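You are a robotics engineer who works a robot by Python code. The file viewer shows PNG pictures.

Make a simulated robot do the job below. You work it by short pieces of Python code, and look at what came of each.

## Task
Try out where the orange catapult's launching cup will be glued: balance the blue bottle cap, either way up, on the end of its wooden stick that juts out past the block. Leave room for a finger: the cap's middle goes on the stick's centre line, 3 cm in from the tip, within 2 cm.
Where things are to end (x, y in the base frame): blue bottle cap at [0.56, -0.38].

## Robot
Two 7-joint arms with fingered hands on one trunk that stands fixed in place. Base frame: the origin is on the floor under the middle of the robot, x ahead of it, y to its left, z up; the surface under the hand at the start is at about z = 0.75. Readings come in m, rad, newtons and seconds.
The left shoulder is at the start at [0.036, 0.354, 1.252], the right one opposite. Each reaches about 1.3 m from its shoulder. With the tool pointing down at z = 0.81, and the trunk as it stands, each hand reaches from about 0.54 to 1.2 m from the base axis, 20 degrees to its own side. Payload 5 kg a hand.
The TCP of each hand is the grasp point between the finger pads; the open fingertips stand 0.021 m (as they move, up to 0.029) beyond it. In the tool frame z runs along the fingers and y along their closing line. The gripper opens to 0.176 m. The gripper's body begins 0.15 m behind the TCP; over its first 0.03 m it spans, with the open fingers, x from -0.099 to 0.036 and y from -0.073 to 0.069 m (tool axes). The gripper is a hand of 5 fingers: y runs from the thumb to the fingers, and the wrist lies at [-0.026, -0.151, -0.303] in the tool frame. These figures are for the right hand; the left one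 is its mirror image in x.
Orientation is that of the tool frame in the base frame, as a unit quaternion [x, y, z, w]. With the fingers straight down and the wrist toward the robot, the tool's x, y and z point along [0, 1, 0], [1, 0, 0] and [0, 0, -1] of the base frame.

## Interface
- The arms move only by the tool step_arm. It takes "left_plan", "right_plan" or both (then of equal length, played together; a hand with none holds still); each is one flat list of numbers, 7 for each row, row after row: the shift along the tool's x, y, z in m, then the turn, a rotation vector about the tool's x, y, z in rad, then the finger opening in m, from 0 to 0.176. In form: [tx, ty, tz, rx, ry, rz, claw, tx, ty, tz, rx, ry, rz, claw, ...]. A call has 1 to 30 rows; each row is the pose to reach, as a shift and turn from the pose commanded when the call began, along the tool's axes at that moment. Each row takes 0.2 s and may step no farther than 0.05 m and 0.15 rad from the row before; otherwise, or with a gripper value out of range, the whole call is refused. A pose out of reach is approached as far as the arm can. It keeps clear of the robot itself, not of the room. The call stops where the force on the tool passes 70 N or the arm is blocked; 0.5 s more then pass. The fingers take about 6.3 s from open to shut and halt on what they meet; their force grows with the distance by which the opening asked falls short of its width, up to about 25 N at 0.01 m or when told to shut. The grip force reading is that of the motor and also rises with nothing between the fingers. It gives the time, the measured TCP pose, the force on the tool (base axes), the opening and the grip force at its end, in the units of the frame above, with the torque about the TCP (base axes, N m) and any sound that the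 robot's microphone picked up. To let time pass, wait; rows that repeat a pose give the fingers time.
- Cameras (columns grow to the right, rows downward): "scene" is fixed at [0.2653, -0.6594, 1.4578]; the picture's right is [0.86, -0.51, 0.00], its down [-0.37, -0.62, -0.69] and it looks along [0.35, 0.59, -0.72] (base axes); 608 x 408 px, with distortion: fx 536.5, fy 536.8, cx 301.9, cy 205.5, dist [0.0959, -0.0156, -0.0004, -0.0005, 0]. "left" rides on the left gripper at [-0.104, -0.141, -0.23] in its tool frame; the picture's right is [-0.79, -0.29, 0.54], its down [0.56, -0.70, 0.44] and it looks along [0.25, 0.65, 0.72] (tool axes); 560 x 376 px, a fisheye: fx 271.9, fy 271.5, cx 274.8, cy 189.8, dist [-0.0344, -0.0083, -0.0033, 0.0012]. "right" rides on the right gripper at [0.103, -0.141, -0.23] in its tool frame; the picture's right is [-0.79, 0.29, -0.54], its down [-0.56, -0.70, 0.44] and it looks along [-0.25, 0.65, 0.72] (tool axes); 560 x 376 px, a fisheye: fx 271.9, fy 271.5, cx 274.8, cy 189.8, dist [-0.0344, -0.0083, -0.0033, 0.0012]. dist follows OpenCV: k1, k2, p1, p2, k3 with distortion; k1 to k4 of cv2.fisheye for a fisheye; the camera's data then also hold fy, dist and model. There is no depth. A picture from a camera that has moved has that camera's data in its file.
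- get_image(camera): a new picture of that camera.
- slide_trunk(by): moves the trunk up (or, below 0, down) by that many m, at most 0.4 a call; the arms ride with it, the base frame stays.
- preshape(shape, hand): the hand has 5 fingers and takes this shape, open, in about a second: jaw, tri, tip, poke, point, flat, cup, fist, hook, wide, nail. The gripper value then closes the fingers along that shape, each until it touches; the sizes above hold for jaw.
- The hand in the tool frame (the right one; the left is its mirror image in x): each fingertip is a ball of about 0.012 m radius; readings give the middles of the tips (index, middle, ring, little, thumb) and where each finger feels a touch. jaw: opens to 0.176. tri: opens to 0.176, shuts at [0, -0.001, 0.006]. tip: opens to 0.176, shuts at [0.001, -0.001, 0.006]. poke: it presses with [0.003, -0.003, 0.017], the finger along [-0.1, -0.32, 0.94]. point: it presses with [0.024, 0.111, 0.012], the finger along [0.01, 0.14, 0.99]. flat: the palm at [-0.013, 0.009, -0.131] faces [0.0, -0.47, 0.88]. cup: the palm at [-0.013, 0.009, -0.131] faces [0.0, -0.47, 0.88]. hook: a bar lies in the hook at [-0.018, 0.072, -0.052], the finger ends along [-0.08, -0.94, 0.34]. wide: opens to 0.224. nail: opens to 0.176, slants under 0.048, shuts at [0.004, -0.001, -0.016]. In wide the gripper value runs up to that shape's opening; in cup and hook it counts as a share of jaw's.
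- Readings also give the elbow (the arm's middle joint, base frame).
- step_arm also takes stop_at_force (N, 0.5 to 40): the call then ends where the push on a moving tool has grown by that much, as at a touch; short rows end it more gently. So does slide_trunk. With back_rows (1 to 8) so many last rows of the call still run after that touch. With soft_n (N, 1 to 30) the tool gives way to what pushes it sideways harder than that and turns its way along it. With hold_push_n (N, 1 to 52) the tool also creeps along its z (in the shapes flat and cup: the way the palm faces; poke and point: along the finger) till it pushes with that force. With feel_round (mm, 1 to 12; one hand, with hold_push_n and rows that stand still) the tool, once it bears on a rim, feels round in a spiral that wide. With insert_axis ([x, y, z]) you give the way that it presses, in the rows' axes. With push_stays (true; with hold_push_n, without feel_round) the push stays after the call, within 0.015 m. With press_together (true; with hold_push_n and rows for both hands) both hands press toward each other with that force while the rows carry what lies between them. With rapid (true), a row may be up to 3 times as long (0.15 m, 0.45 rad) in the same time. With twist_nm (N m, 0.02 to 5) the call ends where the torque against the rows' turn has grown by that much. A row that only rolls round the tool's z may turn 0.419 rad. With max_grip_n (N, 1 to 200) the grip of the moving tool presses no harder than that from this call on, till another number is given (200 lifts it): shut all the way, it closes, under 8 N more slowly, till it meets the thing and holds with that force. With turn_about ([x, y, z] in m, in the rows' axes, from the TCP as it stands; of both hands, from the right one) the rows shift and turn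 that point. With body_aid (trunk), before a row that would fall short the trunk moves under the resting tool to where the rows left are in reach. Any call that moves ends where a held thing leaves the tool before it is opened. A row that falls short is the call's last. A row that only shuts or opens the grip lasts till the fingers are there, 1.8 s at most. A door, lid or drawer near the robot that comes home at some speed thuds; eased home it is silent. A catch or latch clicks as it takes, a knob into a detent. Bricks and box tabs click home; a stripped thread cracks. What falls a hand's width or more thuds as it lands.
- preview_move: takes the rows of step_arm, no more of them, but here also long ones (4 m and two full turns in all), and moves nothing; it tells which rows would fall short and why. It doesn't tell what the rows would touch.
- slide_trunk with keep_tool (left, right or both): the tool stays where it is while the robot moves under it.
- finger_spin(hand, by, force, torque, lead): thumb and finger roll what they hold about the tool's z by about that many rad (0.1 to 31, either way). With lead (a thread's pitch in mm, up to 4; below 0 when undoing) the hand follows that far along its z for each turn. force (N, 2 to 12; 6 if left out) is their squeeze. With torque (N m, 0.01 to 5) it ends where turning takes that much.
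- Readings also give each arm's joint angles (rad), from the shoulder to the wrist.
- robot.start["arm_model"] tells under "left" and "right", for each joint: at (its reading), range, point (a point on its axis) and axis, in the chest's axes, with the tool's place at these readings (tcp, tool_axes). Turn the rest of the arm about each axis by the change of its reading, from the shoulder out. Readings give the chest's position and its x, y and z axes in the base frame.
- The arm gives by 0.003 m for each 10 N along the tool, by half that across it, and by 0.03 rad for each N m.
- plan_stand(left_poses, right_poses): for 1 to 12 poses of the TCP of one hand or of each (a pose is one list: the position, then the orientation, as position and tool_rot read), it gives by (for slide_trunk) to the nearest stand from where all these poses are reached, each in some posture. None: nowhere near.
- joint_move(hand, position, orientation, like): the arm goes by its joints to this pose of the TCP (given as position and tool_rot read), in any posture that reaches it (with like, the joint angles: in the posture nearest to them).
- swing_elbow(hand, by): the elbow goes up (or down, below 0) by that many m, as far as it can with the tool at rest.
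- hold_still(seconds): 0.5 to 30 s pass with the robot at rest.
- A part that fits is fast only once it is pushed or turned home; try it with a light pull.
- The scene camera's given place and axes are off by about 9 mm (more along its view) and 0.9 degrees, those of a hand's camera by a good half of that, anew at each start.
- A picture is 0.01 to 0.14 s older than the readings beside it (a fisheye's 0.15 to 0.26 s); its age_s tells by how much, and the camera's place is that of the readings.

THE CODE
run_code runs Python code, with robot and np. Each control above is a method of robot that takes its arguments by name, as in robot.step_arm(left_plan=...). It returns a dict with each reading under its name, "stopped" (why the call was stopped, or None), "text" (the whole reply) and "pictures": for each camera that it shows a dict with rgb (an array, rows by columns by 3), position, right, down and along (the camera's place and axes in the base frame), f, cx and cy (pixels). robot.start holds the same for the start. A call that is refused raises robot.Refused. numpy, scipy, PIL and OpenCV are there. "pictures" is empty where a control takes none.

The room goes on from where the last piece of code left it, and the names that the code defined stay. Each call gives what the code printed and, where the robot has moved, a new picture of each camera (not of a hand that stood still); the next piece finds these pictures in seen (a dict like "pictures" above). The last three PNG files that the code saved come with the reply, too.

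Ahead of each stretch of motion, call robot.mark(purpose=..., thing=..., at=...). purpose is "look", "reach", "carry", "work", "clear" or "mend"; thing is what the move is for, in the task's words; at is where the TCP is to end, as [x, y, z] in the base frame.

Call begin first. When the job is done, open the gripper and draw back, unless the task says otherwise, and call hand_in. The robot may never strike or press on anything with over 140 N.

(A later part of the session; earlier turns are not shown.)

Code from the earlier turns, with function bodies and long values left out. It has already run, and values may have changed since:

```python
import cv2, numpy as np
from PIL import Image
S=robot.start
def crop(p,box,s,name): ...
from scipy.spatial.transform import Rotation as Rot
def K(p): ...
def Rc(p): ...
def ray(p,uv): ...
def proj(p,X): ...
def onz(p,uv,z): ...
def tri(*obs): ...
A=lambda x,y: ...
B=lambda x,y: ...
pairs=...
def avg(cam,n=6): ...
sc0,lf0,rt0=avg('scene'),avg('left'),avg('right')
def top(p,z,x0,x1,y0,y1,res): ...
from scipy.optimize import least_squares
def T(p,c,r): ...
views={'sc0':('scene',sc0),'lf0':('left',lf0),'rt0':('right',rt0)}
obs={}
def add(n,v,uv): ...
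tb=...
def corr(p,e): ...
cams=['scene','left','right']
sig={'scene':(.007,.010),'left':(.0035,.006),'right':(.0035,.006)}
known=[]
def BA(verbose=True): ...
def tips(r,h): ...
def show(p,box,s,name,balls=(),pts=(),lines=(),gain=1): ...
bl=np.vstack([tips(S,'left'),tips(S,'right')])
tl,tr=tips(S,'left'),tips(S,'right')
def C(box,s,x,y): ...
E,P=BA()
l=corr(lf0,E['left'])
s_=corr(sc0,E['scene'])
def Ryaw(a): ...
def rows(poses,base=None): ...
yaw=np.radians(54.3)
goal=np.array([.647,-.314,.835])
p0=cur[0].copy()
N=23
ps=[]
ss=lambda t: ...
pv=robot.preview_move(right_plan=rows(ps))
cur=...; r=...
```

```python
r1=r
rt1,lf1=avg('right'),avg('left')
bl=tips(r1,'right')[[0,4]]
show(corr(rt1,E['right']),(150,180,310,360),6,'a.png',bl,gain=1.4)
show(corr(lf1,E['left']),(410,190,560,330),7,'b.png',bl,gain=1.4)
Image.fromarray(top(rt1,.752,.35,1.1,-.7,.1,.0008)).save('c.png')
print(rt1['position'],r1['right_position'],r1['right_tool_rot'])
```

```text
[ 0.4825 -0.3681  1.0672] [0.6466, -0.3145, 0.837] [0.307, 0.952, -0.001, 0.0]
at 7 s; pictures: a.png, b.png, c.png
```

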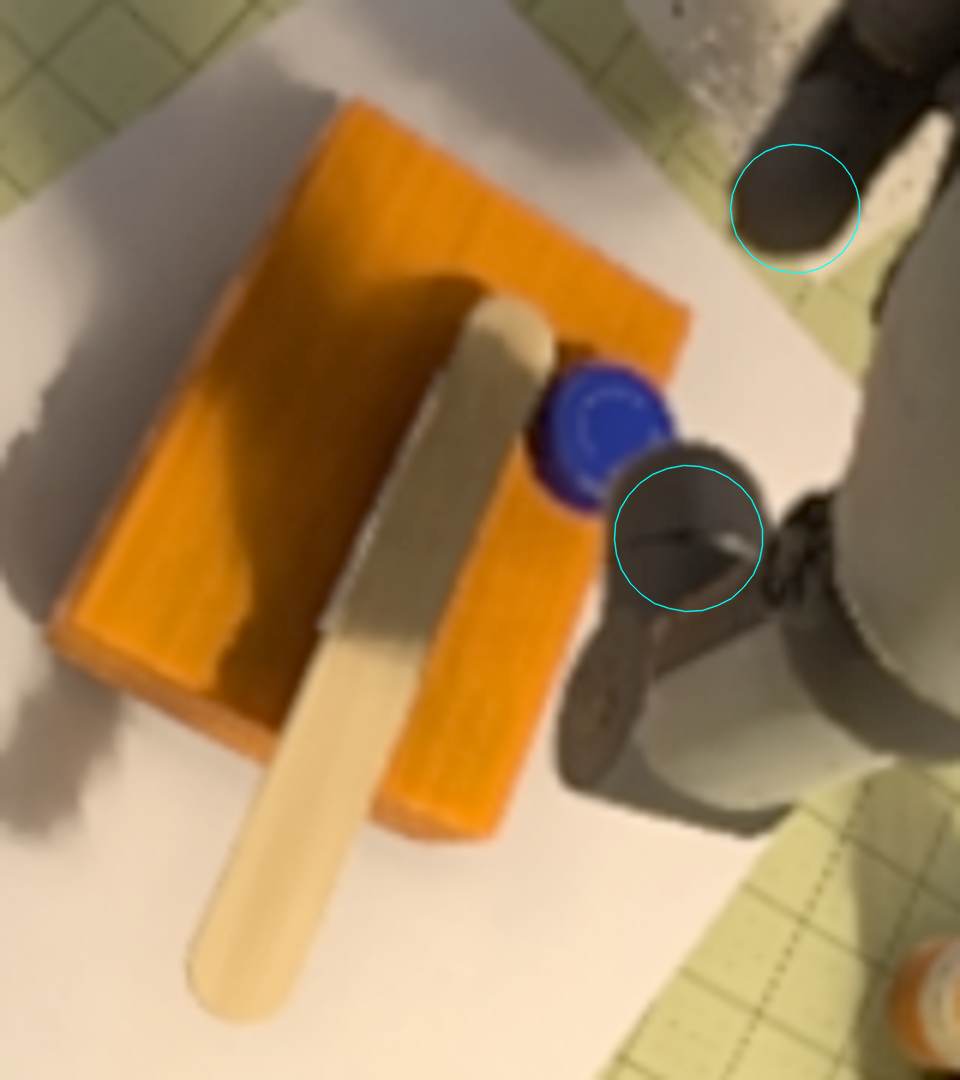

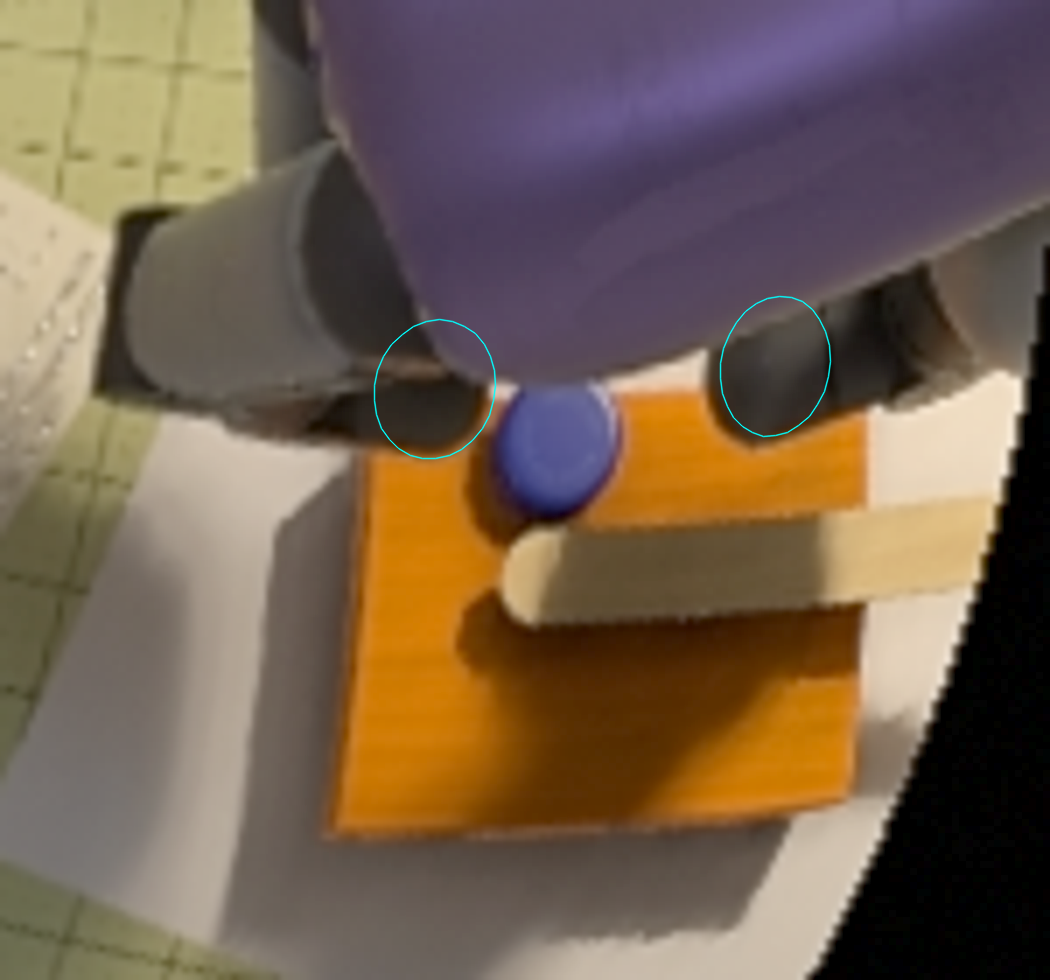

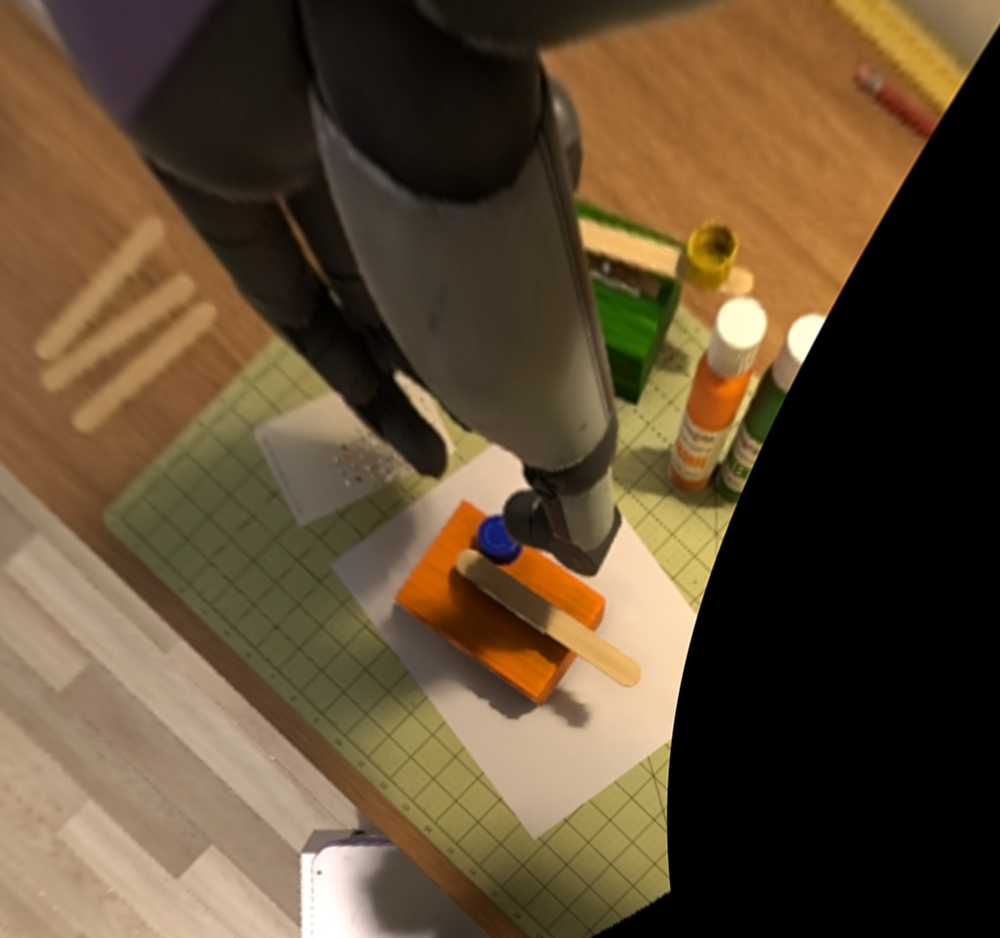

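```python
views['rt1']=('right',rt1);views['lf1']=('left',lf1)
D=lambda x,y:C((150,180),6,x,y)
F=lambda x,y:C((410,190),7,x,y)
for n,c in {'card1':(254,432),'card2':(300,526),'pap1':(331,567),'st1':(159,221),'st2':(191,280),'st3':(214,307)}.items(): add('t_'+n,'rt1',T(rt1,*c))
for n,a,b in (('pap3',(531,809),(536,838)),('st1b',(31,301),(39,358)),('st2b',(34,331),(42,387)),('st3b',(68,376),(76,429)),('mat2',(96,466),(104,516))):
    add('t_'+n,'sc0',T(sc0,*a));add('t_'+n,'rt1',T(rt1,*b))
for n,c in {'b_FL':(358,97),'b_FR':(693,313),'b_NR':(495,837),'b_NL':(72,625),'cap':(611,424),'stick far':(528,299)}.items(): add(n,'rt1',D(*c))
add('tip','rt1',D(224,1020));add('tip','sc0',A(405,819))
for n,c in {'b_FL':(329,838),'b_NL':(855,800),'cap':(562,438),'stick far':(501,580)}.items(): add(n,'lf1',F(*c))
t1=tips(r1,'right')
known+= [('rt1',t1[0],D(786,199),1.),('lf1',t1[0],F(430,386),1.5)]
E,P=BA()
q=corr(rt1,E['right'])
u=P['tip']-P['stick far'];print('stick',u,np.linalg.norm(u),np.degrees(np.arctan2(-u[1],-u[0])))
def circ(c,r): return np.array([c+r*np.array([np.cos(t),np.sin(t),0]) for t in np.linspace(0,2*np.pi,40)])
u/=np.linalg.norm(u);nn=np.cross([0,0,1],u);nn/=np.linalg.norm(nn)
L=[circ(P['cap'],.015),circ(P['cap']-[0,0,.012],.015)]+[np.linspace(P['stick far']+nn*w,P['tip']+nn*w,10) for w in (-.009,.009)]
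show(q,(170,210,290,360),7,'a.png',lines=L,gain=1.4)
show(corr(lf0,E['left']),(460,230,560,300),10,'b.png',lines=L,gain=1.4)
show(corr(sc0,E['scene']),(370,240,440,345),10,'c.png',lines=L,gain=1.4)
print('cap lateral',(P['cap']-P['tip'])@nn,'target',P['tip']-.03*u,'tips',t1[[0,4]],t1[[0,4]].mean(0))
```

```text
t_card1 [ 0.7605 -0.1071  0.7562] 0.56 0.19 0.2 0.14
t_card2 [ 0.683  -0.1443  0.756 ] 0.41 0.31 0.27 0.47
t_card3 [ 0.7432 -0.2707  0.7556] 0.37 0.27 0.27
t_card4 [ 0.8206 -0.2331  0.7559] 0.29 0.2
t_pap1 [ 0.6512 -0.1679  0.7552] 0.27 0.88 0.34 0.71
t_pap2 [ 0.7759 -0.341   0.756 ] 0.34 0.25
t_st1 [ 0.9341 -0.0326  0.7556] 0.21 0.28 0.42 0.28
t_st2 [ 0.8857 -0.0585  0.7556] 0.24 0.24 0.52 0.48
t_st3 [ 0.8632 -0.0753  0.7554] 0.38 0.33 0.26 0.18
t_mat [ 1.0088 -0.3017  0.7557] 0.14 0.1
g1 [ 0.9051 -0.3362  0.7941] 0.02 0.01
ycap [ 0.8085 -0.4536  0.8314] 0.11 0.07
gtip [ 0.7984 -0.4873  0.8169] 0.44 0.3 0.1
b_FL [ 0.6076 -0.235   0.7917] 0.79 0.72 1.0 0.79
b_FR [ 0.6784 -0.2872  0.7918] 0.11 0.13 0.04
b_NR [ 0.6059 -0.3882  0.7918] 0.22 0.11 0.16
b_NL [ 0.5337 -0.3378  0.7919] 1.12 0.55 0.93 0.6
cap [ 0.6446 -0.3139  0.804 ] 0.45 0.58 1.09 0.16
stick far [ 0.6297 -0.2871  0.8077] 0.54 0.22 0.38 0.41
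t_pap3 [ 0.4266 -0.3315  0.7562] 0.35 0.28
t_st1b [0.8229 0.0665 0.7558] 0.01 0.01
t_st2b [0.7993 0.0642 0.7558] 0.07 0.08
t_st3b [0.7646 0.0373 0.7558] 0.06 0.07
t_mat2 [0.6938 0.0153 0.7558] 0.16 0.18
tip [ 0.5404 -0.4089  0.8165] 0.0 0.0
known sc0 [0.0033 0.113 ]
known sc0 [0.2243 0.4507]
known sc0 [-0.3768  0.4486]
known rt0 [-0.5475 -0.27  ]
known rt0 [ 0.1379 -0.7158]
known rt0 [ 0.9302 -0.8446]
known lf0 [-0.6386  0.0448]
known lf0 [-0.467 -0.028]
known lf0 [0.0735 0.5796]
known lf0 [-0.1157  0.2804]
known rt1 [0.8284 0.2899]
known lf1 [-0.2318 -0.1541]
{'scene': array([-0.0089,  0.0079, -0.0088, -0.0054, -0.0138, -0.0016]), 'left': array([ 0.0034,  0.0022,  0.0019, -0.0026, -0.003 ,  0.0002]), 'right': array([ 0.0044, -0.0017, -0.0104, -0.0108,  0.0058,  0.0091])} [0.7558 0.7918] 35.17780720760871
cap sd [0.0008 0.0008 0.0018]
stick [-0.0893 -0.1218  0.0088] 0.15128428169380118 53.749202046990554
cap lateral 0.027876885825999526 target [ 0.5581 -0.3848  0.8148] tips [[ 0.6652 -0.284   0.8507]
 [ 0.6238 -0.3422  0.8538]] [ 0.6445 -0.3131  0.8522]
at 7 s; pictures: a.png, b.png, c.png
```

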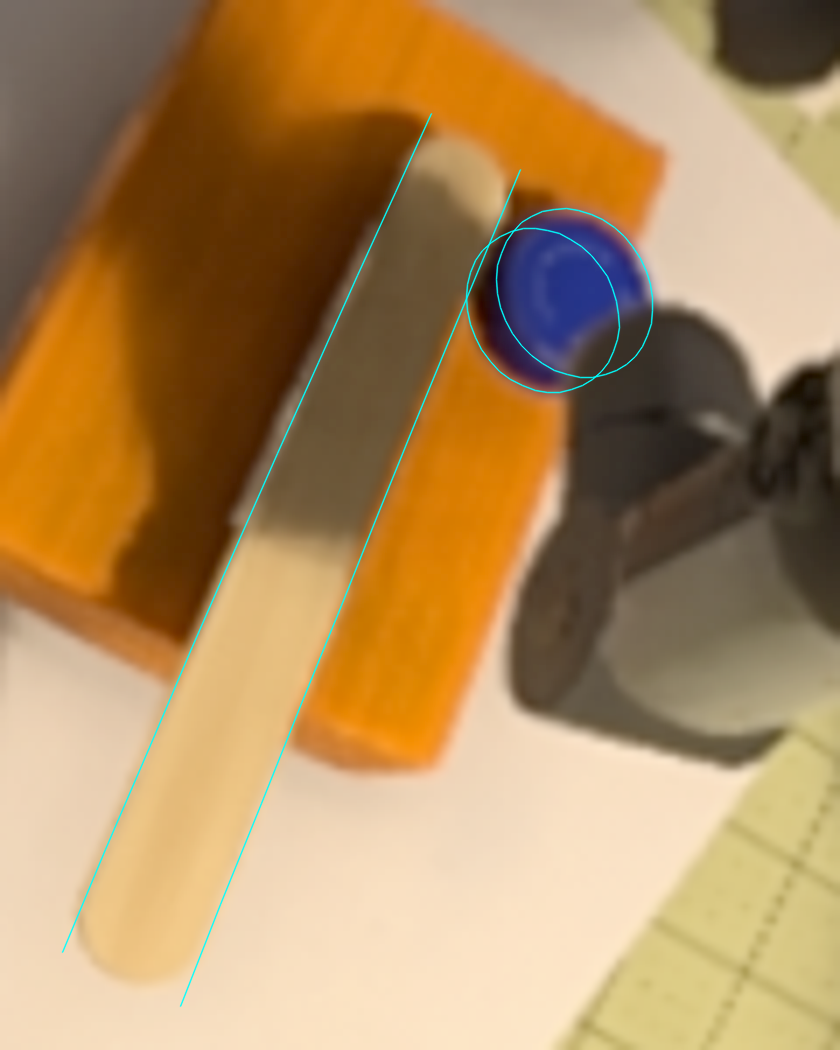

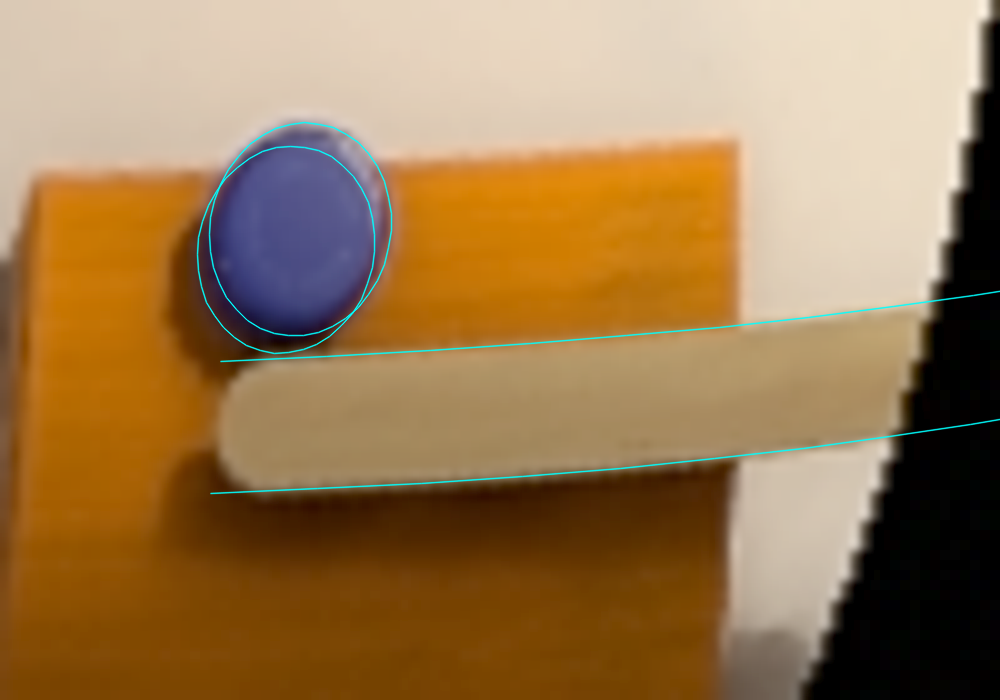

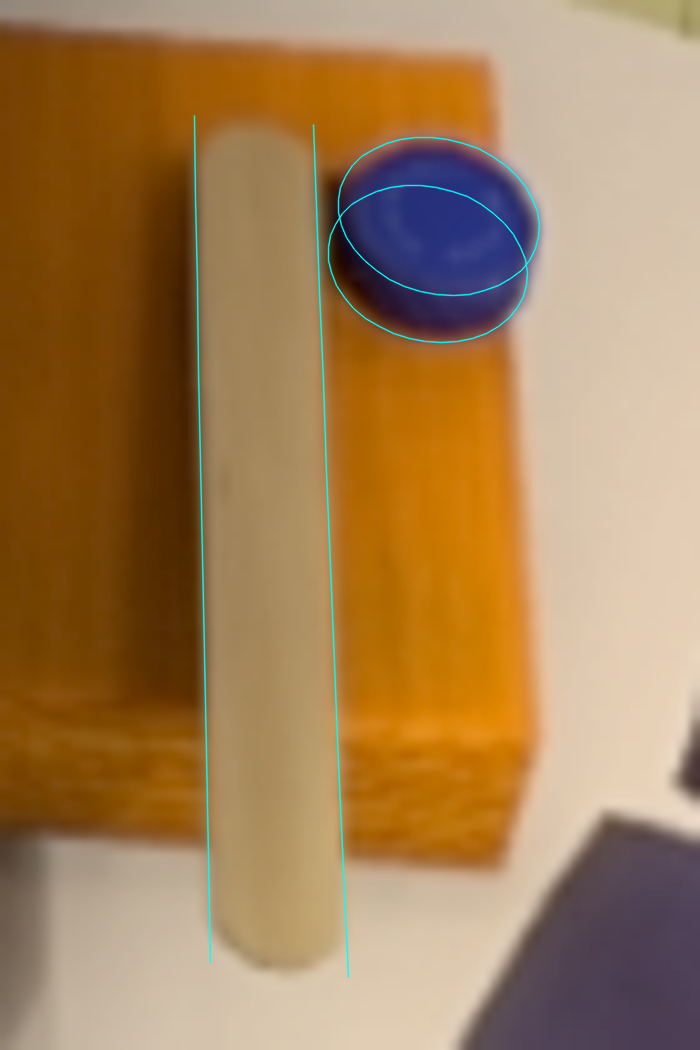

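```python
def brief(r):
    print('\n'.join(l for l in r['text'].split('\n') if not l.startswith(('left','chest','trunk'))))
R=Ryaw(yaw)
g=np.array([.6448,-.3140,.787])-R@np.array([.003,-.0003,0])
robot.mark(purpose='reach',thing='blue bottle cap',at=[float(g[0]),float(g[1]),.79])
zs=list(np.arange(.830,.7995,-.005))+[.797,.795]+list(np.arange(.794,.7835,-.001))
ps=[([g[0],g[1],z],R,.044) for z in zs]
r=robot.step_arm(right_plan=rows(ps),stop_at_force=2.5);brief(r);r2=r
rt2,lf2=avg('right'),avg('left')
bl=tips(r,'right')[[0,4]];print(bl,bl.mean(0))
show(corr(rt2,E['right']),(200,180,330,330),7,'a.png',bl,gain=1.6)
show(corr(lf2,E['left']),(430,210,550,300),8,'b.png',bl,gain=1.6)
```

```text
time_s: 10.8
right_position: [0.6461, -0.3142, 0.7897]
right_tool_rot: [0.307, 0.952, 0.0, -0.001]
right_contact_force: [0.2, 0.3, 0.8]
right_moment: [0.03, -0.01, -0.03]
right_grip_width: 0.046
right_gripper_force: 0.0
right_shape: nail
right_fingertips: [[0.0036, 0.0341, -0.0152], [-0.0157, -0.0076, -0.0827], [-0.0443, -0.0122, -0.0966], [-0.0645, -0.0139, -0.1082], [0.0023, -0.0358, -0.0167]]
right_touch: [[0.0092, 0.0289, -0.0011], -, -, -, -]
right_joint angles: [0.457, 0.757, -0.363, 2.059, 1.114, -1.388, -0.271]
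right_elbow: [0.2103, -0.6884, 0.9221]
right joints allow a turn about the tool's z of: [1.396, -2.967]
stopped in row 19 (right hand): the force on the tool changed by as much as was asked; the commanded pose now lies on the row's line, as far along as the tool got
[[ 0.6631 -0.2844  0.8049]
 [ 0.6234 -0.3419  0.8064]] [ 0.6432 -0.3132  0.8057]
at 11 s; pictures: scene, right, a.png, b.png
```

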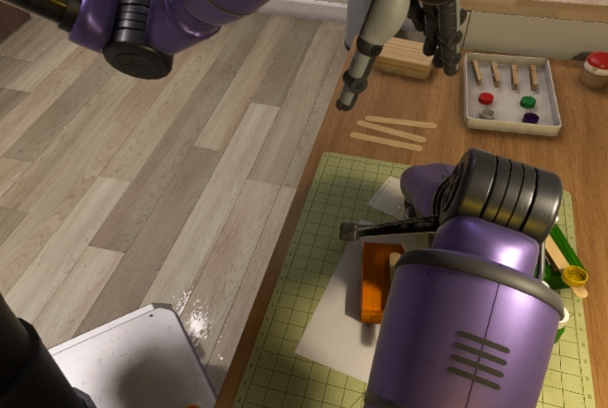

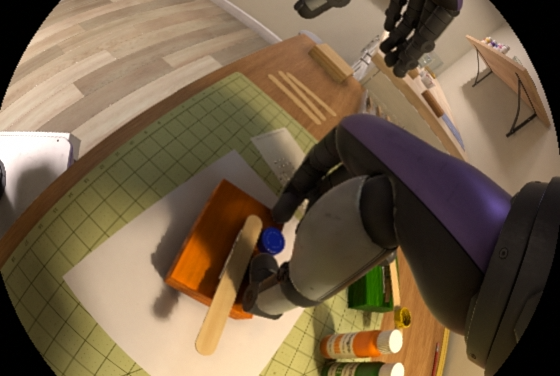

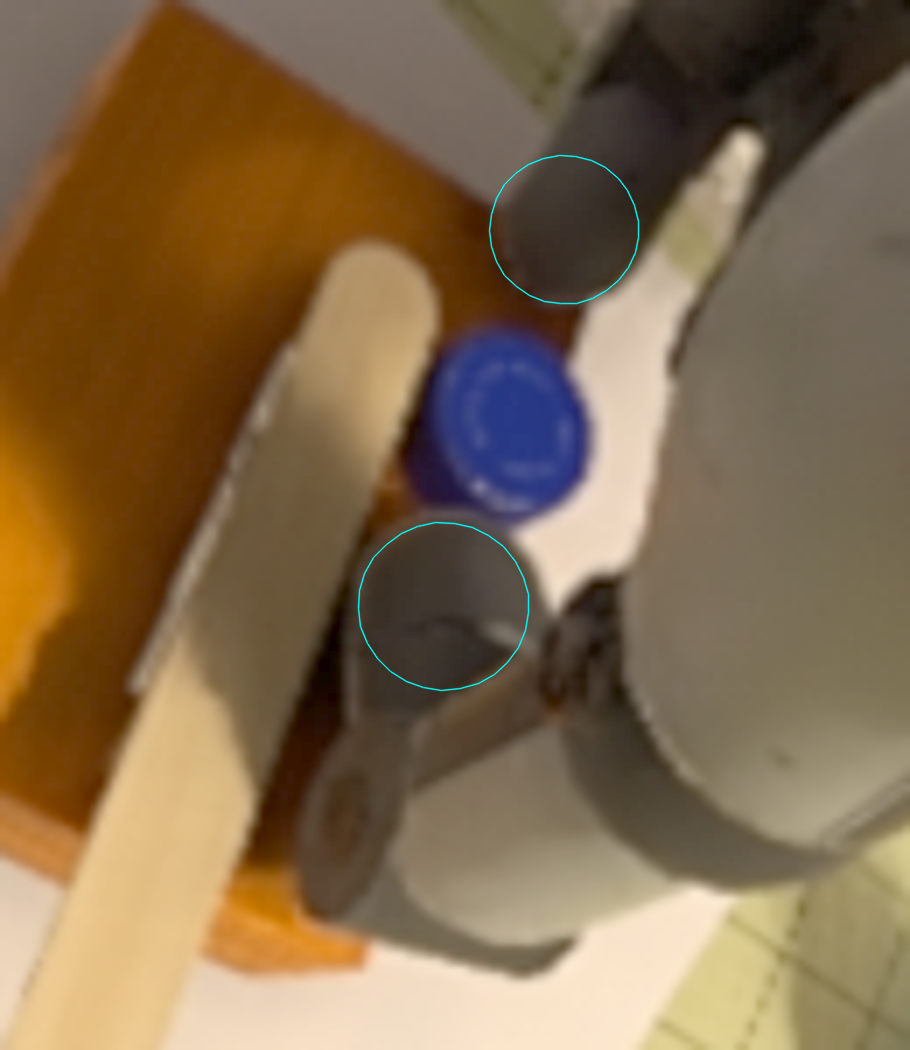

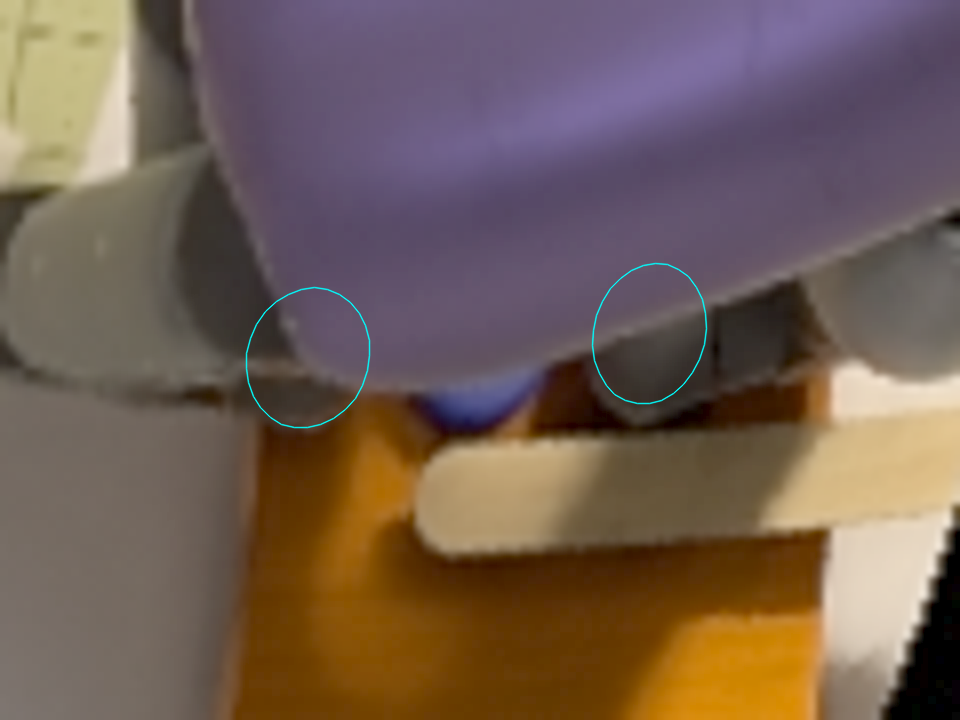

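```python
q=corr(rt2,E['right']);print(onz(q,C((200,180),7,520,420),.8035))
robot.mark(purpose='reach',thing='blue bottle cap',at=[.6473,-.3151,.79])
pl=[]
for x,gw in ((-.001,.040),(-.0015,.035),(-.0015,0.),(-.0015,0.),(-.0015,0.)): pl+=[x,0,0,0,0,0,gw]
r=robot.step_arm(right_plan=pl,max_grip_n=5);brief(r);r3=r
rt3,lf3=avg('right'),avg('left')
bl=tips(r,'right')[[0,4]];print(bl,bl.mean(0))
show(corr(rt3,E['right']),(200,180,330,330),7,'a.png',bl,gain=1.6)
show(corr(lf3,E['left']),(430,210,550,300),8,'b.png',bl,gain=1.6)
```

```text
[ 0.6465 -0.3149  0.8035]
time_s: 13.5
right_position: [0.6475, -0.3156, 0.7903]
right_tool_rot: [0.307, 0.952, -0.001, 0.0]
right_contact_force: [-0.1, -0.5, 0.6]
right_mean force: [0.01, -0.08, 0.86]
right_moment: [0.01, -0.03, -0.02]
right_grip_width: 0.0241
right_gripper_force: 5.4
right_shape: nail
right_fingertips: [[0.0035, 0.0241, -0.0155], [-0.0148, -0.0067, -0.0965], [-0.043, -0.0122, -0.1106], [-0.0642, -0.0113, -0.1185], [0.0029, -0.0268, -0.0169]]
right_touch: [[0.0044, 0.015, -0.0101], -, -, -, [0.0042, -0.015, -0.0129]]
right_joint angles: [0.459, 0.757, -0.363, 2.054, 1.115, -1.386, -0.274]
right_elbow: [0.2132, -0.6874, 0.9228]
right joints allow a turn about the tool's z of: [1.396, -2.967]
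[[ 0.6587 -0.294   0.8058]
 [ 0.6295 -0.3356  0.8072]] [ 0.6441 -0.3148  0.8065]
at 14 s; pictures: scene, right, a.png, b.png
```

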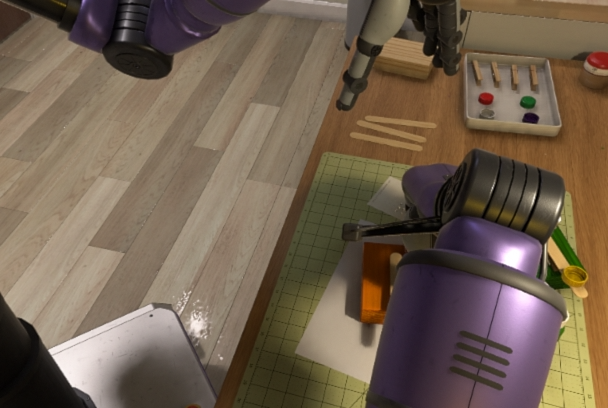

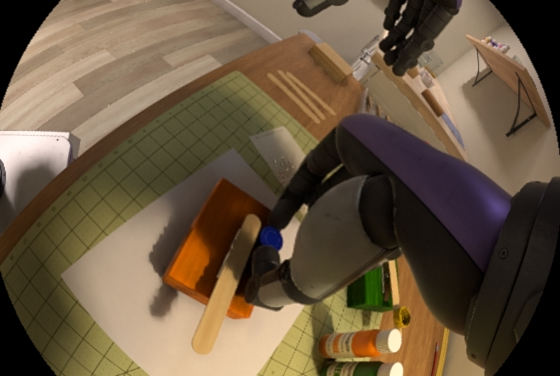

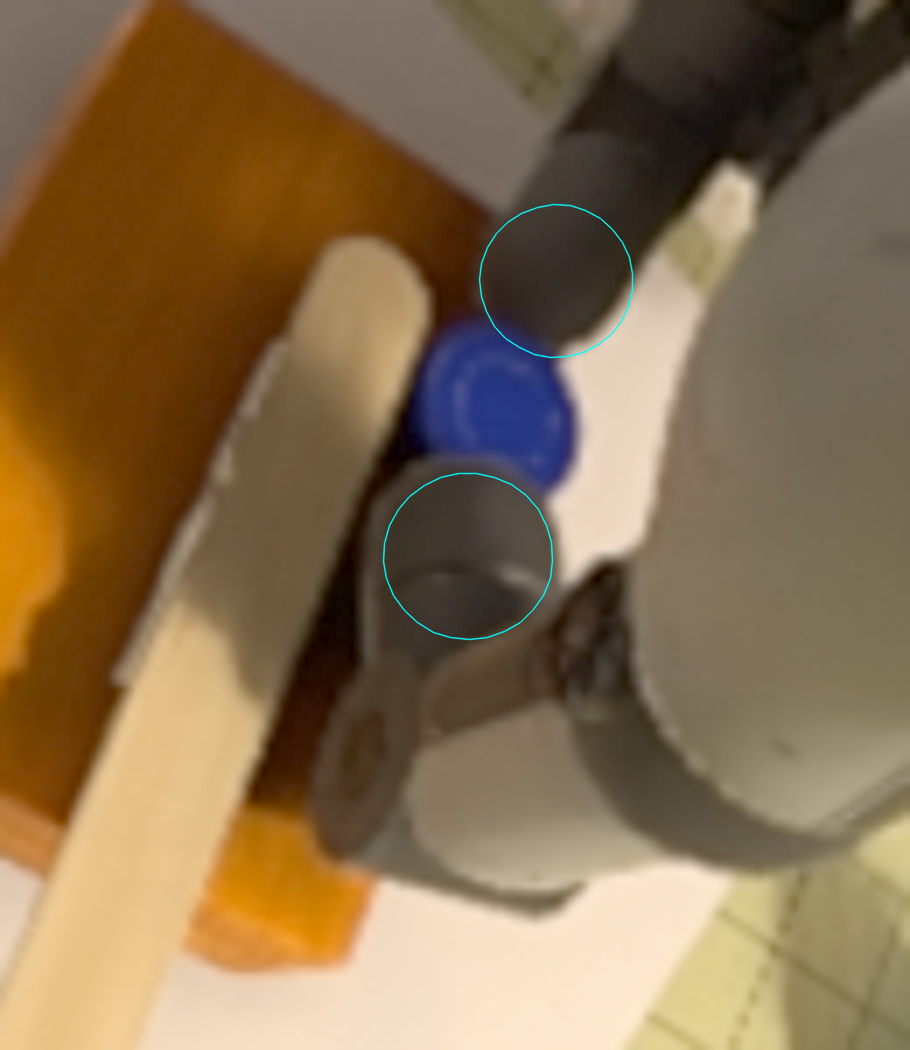

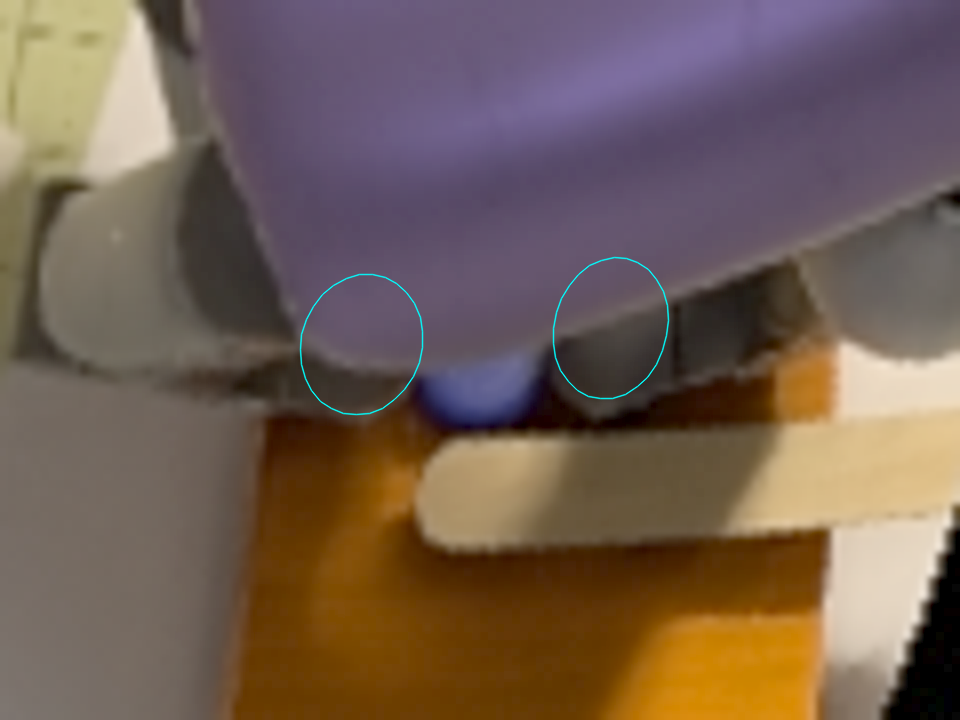

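```python
cur=[np.array(r3['right_position'])-[0,0,.0005],Ryaw(yaw)]
tgt=P['tip']-.03*u+np.array([.0008,-.0004,-.0008])
Rp=Ryaw(yaw)@Rot.from_rotvec([np.radians(3.3),0,0]).as_matrix();print(Rp[:,1],-u)
capT=np.array([.0035,0,-.0005])
goal=tgt+[0,0,.008]-Rp@capT
robot.mark(purpose='carry',thing='blue bottle cap',at=[float(a) for a in goal])
p0=cur[0];ps=[(p0+[0,0,dz],cur[1],0.) for dz in (.004,.011,.019,.027)]
a=ps[-1][0];N=13
for i in range(1,N+1):
    t=i/N;s=t+.8*t*t*(1-t)
    c1=a+[0,0,.03];c2=goal+[0,0,.03]
    p=(1-s)**3*a+3*(1-s)**2*s*c1+3*(1-s)*s*s*c2+s**3*goal
    ps.append((p,Ryaw(yaw)@Rot.from_rotvec([np.radians(3.3)*ss(t),0,0]).as_matrix(),0.))
r=robot.step_arm(right_plan=rows(ps));brief(r);r4=r;cur=[ps[-1][0],ps[-1][1]];print(goal)
rt4,lf4=avg('right'),avg('left')
bl=tips(r,'right')[[0,4]];print(bl,bl.mean(0))
SL=[np.linspace(P['stick far']+nn*w,P['tip']+nn*w,10) for w in (-.009,.009)]
show(corr(rt4,E['right']),(200,180,330,330),7,'a.png',gain=1.6)
show(corr(rt4,E['right']),(190,100,350,320),5,'b.png',lines=SL,pts=[P[k] for k in P if k[:2]=='b_']+[tgt],gain=1.6)
show(corr(lf4,E['left']),(440,210,560,320),8,'c.png',bl,gain=1.6)
```

```text
[ 0.5826  0.8107 -0.0576] [ 0.5903  0.8051 -0.0584]
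time_s: 17.5
right_position: [0.5631, -0.3873, 0.8233]
right_tool_rot: [0.307, 0.951, -0.028, -0.011]
right_contact_force: [0.2, -0.6, -0.6]
right_moment: [-0.03, 0.01, 0.01]
right_grip_width: 0.024
right_gripper_force: 4.8
right_shape: nail
right_fingertips: [[0.004, 0.0254, -0.0136], [-0.0154, -0.004, -0.1005], [-0.0436, -0.0094, -0.1122], [-0.0639, -0.0112, -0.1209], [0.0029, -0.0268, -0.0169]]
right_touch: [[0.0032, 0.0147, -0.012], -, -, -, [0.0034, -0.0149, -0.0132]]
right_joint angles: [0.286, 0.948, -0.185, 2.224, 1.248, -1.405, -0.246]
right_elbow: [0.1358, -0.7566, 0.9682]
right joints allow a turn about the tool's z of: [1.396, -3.316]
[ 0.5617 -0.3873  0.8215]
[[ 0.5752 -0.3638  0.8354]
 [ 0.5458 -0.4065  0.8418]] [ 0.5605 -0.3851  0.8386]
at 17 s; pictures: scene, right, a.png, b.png, c.png
```

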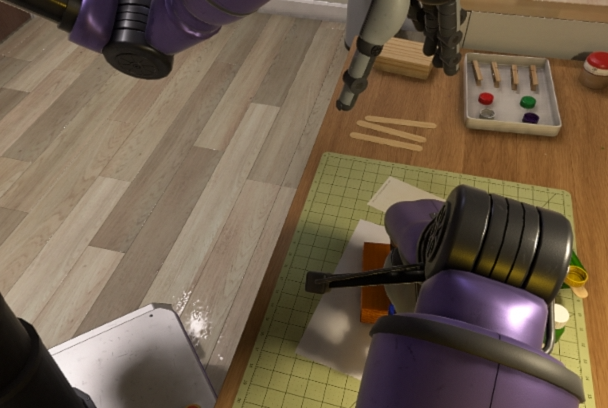

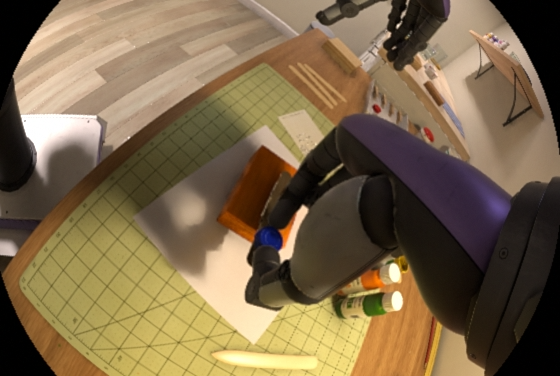

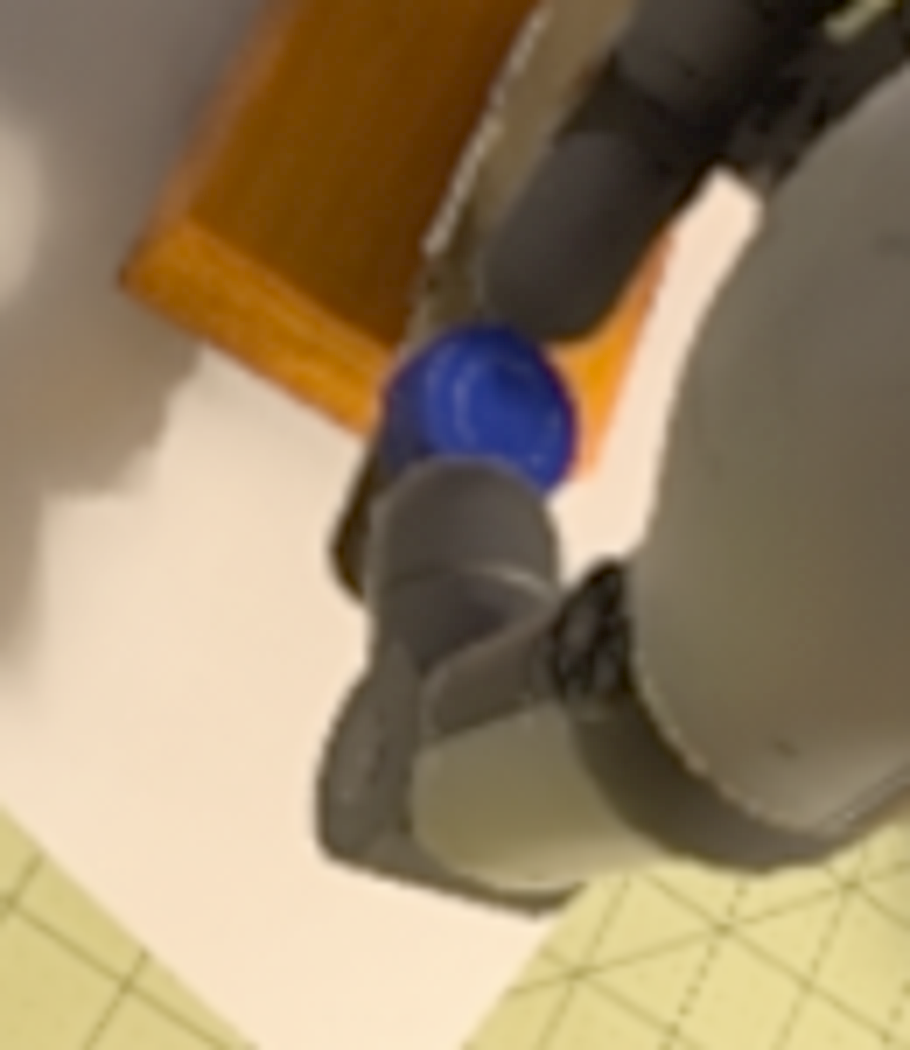

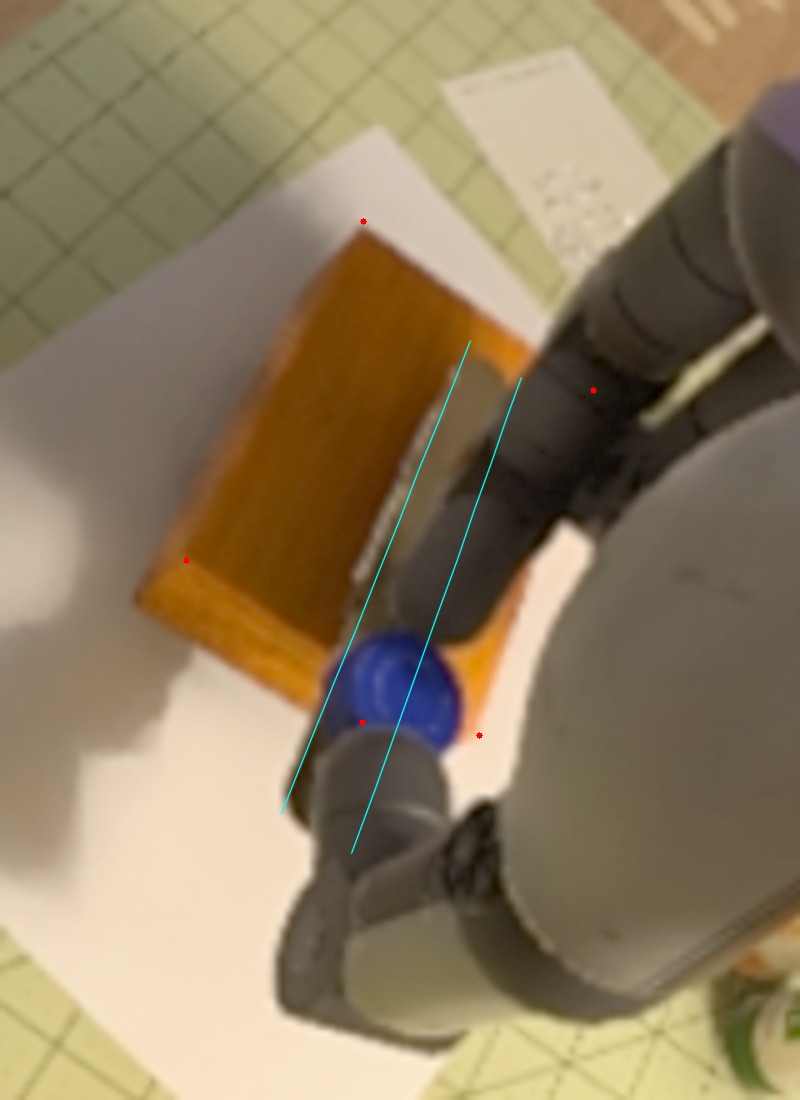

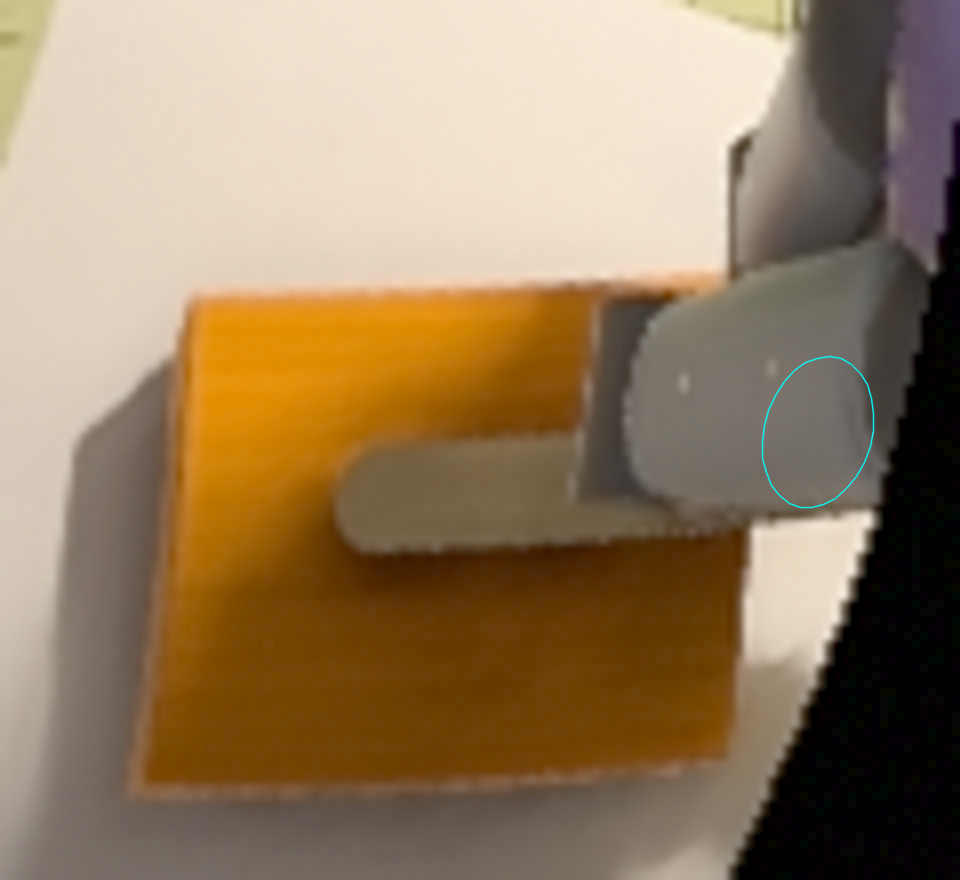

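```python
sc4=avg('scene')
q=corr(rt4,E['right'])
R4=Rot.from_quat(r4['right_tool_rot']).as_matrix()
ct=onz(q,C((200,180),7,503,413),r4['right_position'][2]+.0131);print('cap top',ct,'tool',R4.T@(ct-r4['right_position']),'lat',(ct-P['tip'])@nn,'along',(ct-P['tip'])@u,nn)
print('at grasp',onz(corr(rt3,E['right']),C((200,180),7,503,411),.8035),P['cap'])
L=[circ(ct,.0145),circ(ct-[0,0,.012],.0145)]
show(corr(sc4,E['scene']),(365,280,425,350),14,'a.png',lines=L+SL,gain=1.8)
show(q,(235,205,300,280),13,'b.png',lines=L+SL,gain=1.8)
print(rt4['position'],np.array(r4['right_position'])+R4@[.103,-.141,-.23])
```

```text
cap top [ 0.5581 -0.3848  0.8364] tool [ 0.0056 -0.0017 -0.013 ] lat 7.339385879998116e-06 along -0.02871746308656366 [ 0.8064 -0.5913  0.    ]
at grasp [ 0.6444 -0.3137  0.8035] [ 0.6446 -0.3139  0.804 ]
[ 0.4034 -0.4304  1.0611] [ 0.406  -0.4306  1.0617]
at 17 s; pictures: a.png, b.png
```

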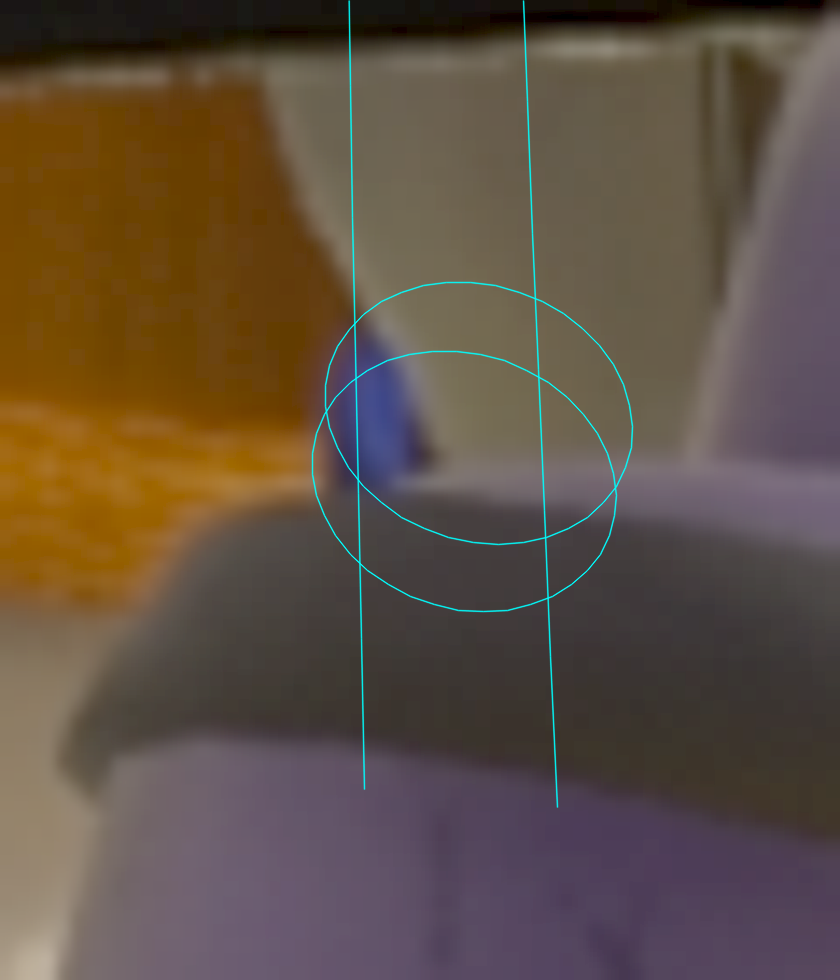

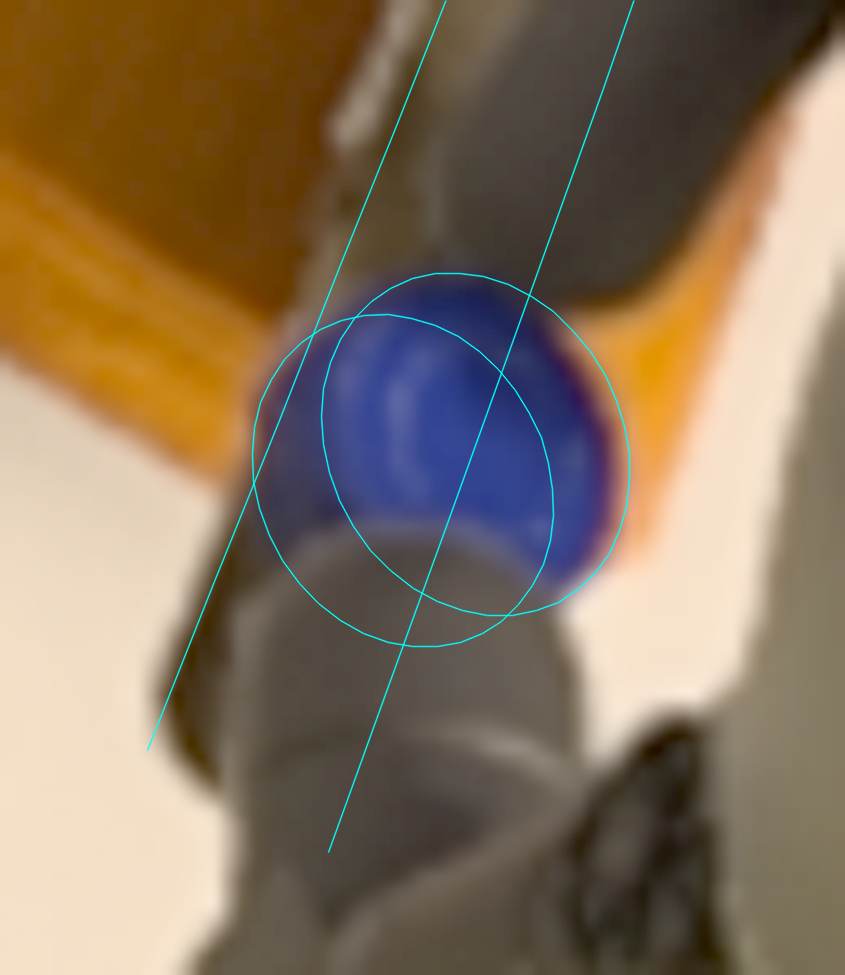

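```python
robot.mark(purpose='carry',thing='blue bottle cap',at=[.5625,-.387,.8135])
dz=[.002,.004,.0055,.0065]+list(np.arange(.007,.0116,.0005))
ps=[(cur[0]-nn*.0005-[0,0,d],cur[1],0.) for d in dz]
r=robot.step_arm(right_plan=rows(ps),stop_at_force=1.2);brief(r);r5=r
rt5,lf5,sc5=avg('right'),avg('left'),avg('scene')
q=corr(rt5,E['right'])
show(q,(200,180,330,330),7,'a.png',gain=1.6)
show(q,(235,205,300,280),13,'b.png',lines=SL,gain=1.8)
show(corr(lf5,E['left']),(440,210,560,320),8,'c.png',gain=1.6)
```

```text
time_s: 20.9
right_position: [0.5619, -0.3873, 0.8128]
right_tool_rot: [0.308, 0.951, -0.027, -0.011]
right_contact_force: [-0.4, 0.5, 1.1]
right_moment: [-0.03, -0.03, 0.0]
right_grip_width: 0.0242
right_gripper_force: 4.7
right_shape: nail
right_fingertips: [[0.0039, 0.0243, -0.0154], [-0.0154, -0.004, -0.1005], [-0.0436, -0.0094, -0.1122], [-0.0639, -0.0112, -0.1209], [0.0029, -0.0268, -0.0169]]
right_touch: [[0.0044, 0.015, -0.011], -, -, -, [0.0023, -0.0156, -0.0129]]
right_joint angles: [0.269, 0.946, -0.188, 2.218, 1.236, -1.388, -0.257]
right_elbow: [0.1314, -0.7547, 0.9691]
right joints allow a turn about the tool's z of: [1.396, -3.316]
stopped in row 14 (right hand): the force on the tool changed by as much as was asked; the commanded pose now lies on the row's line, as far along as the tool got
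at 21 s; pictures: scene, right, a.png, b.png, c.png
```

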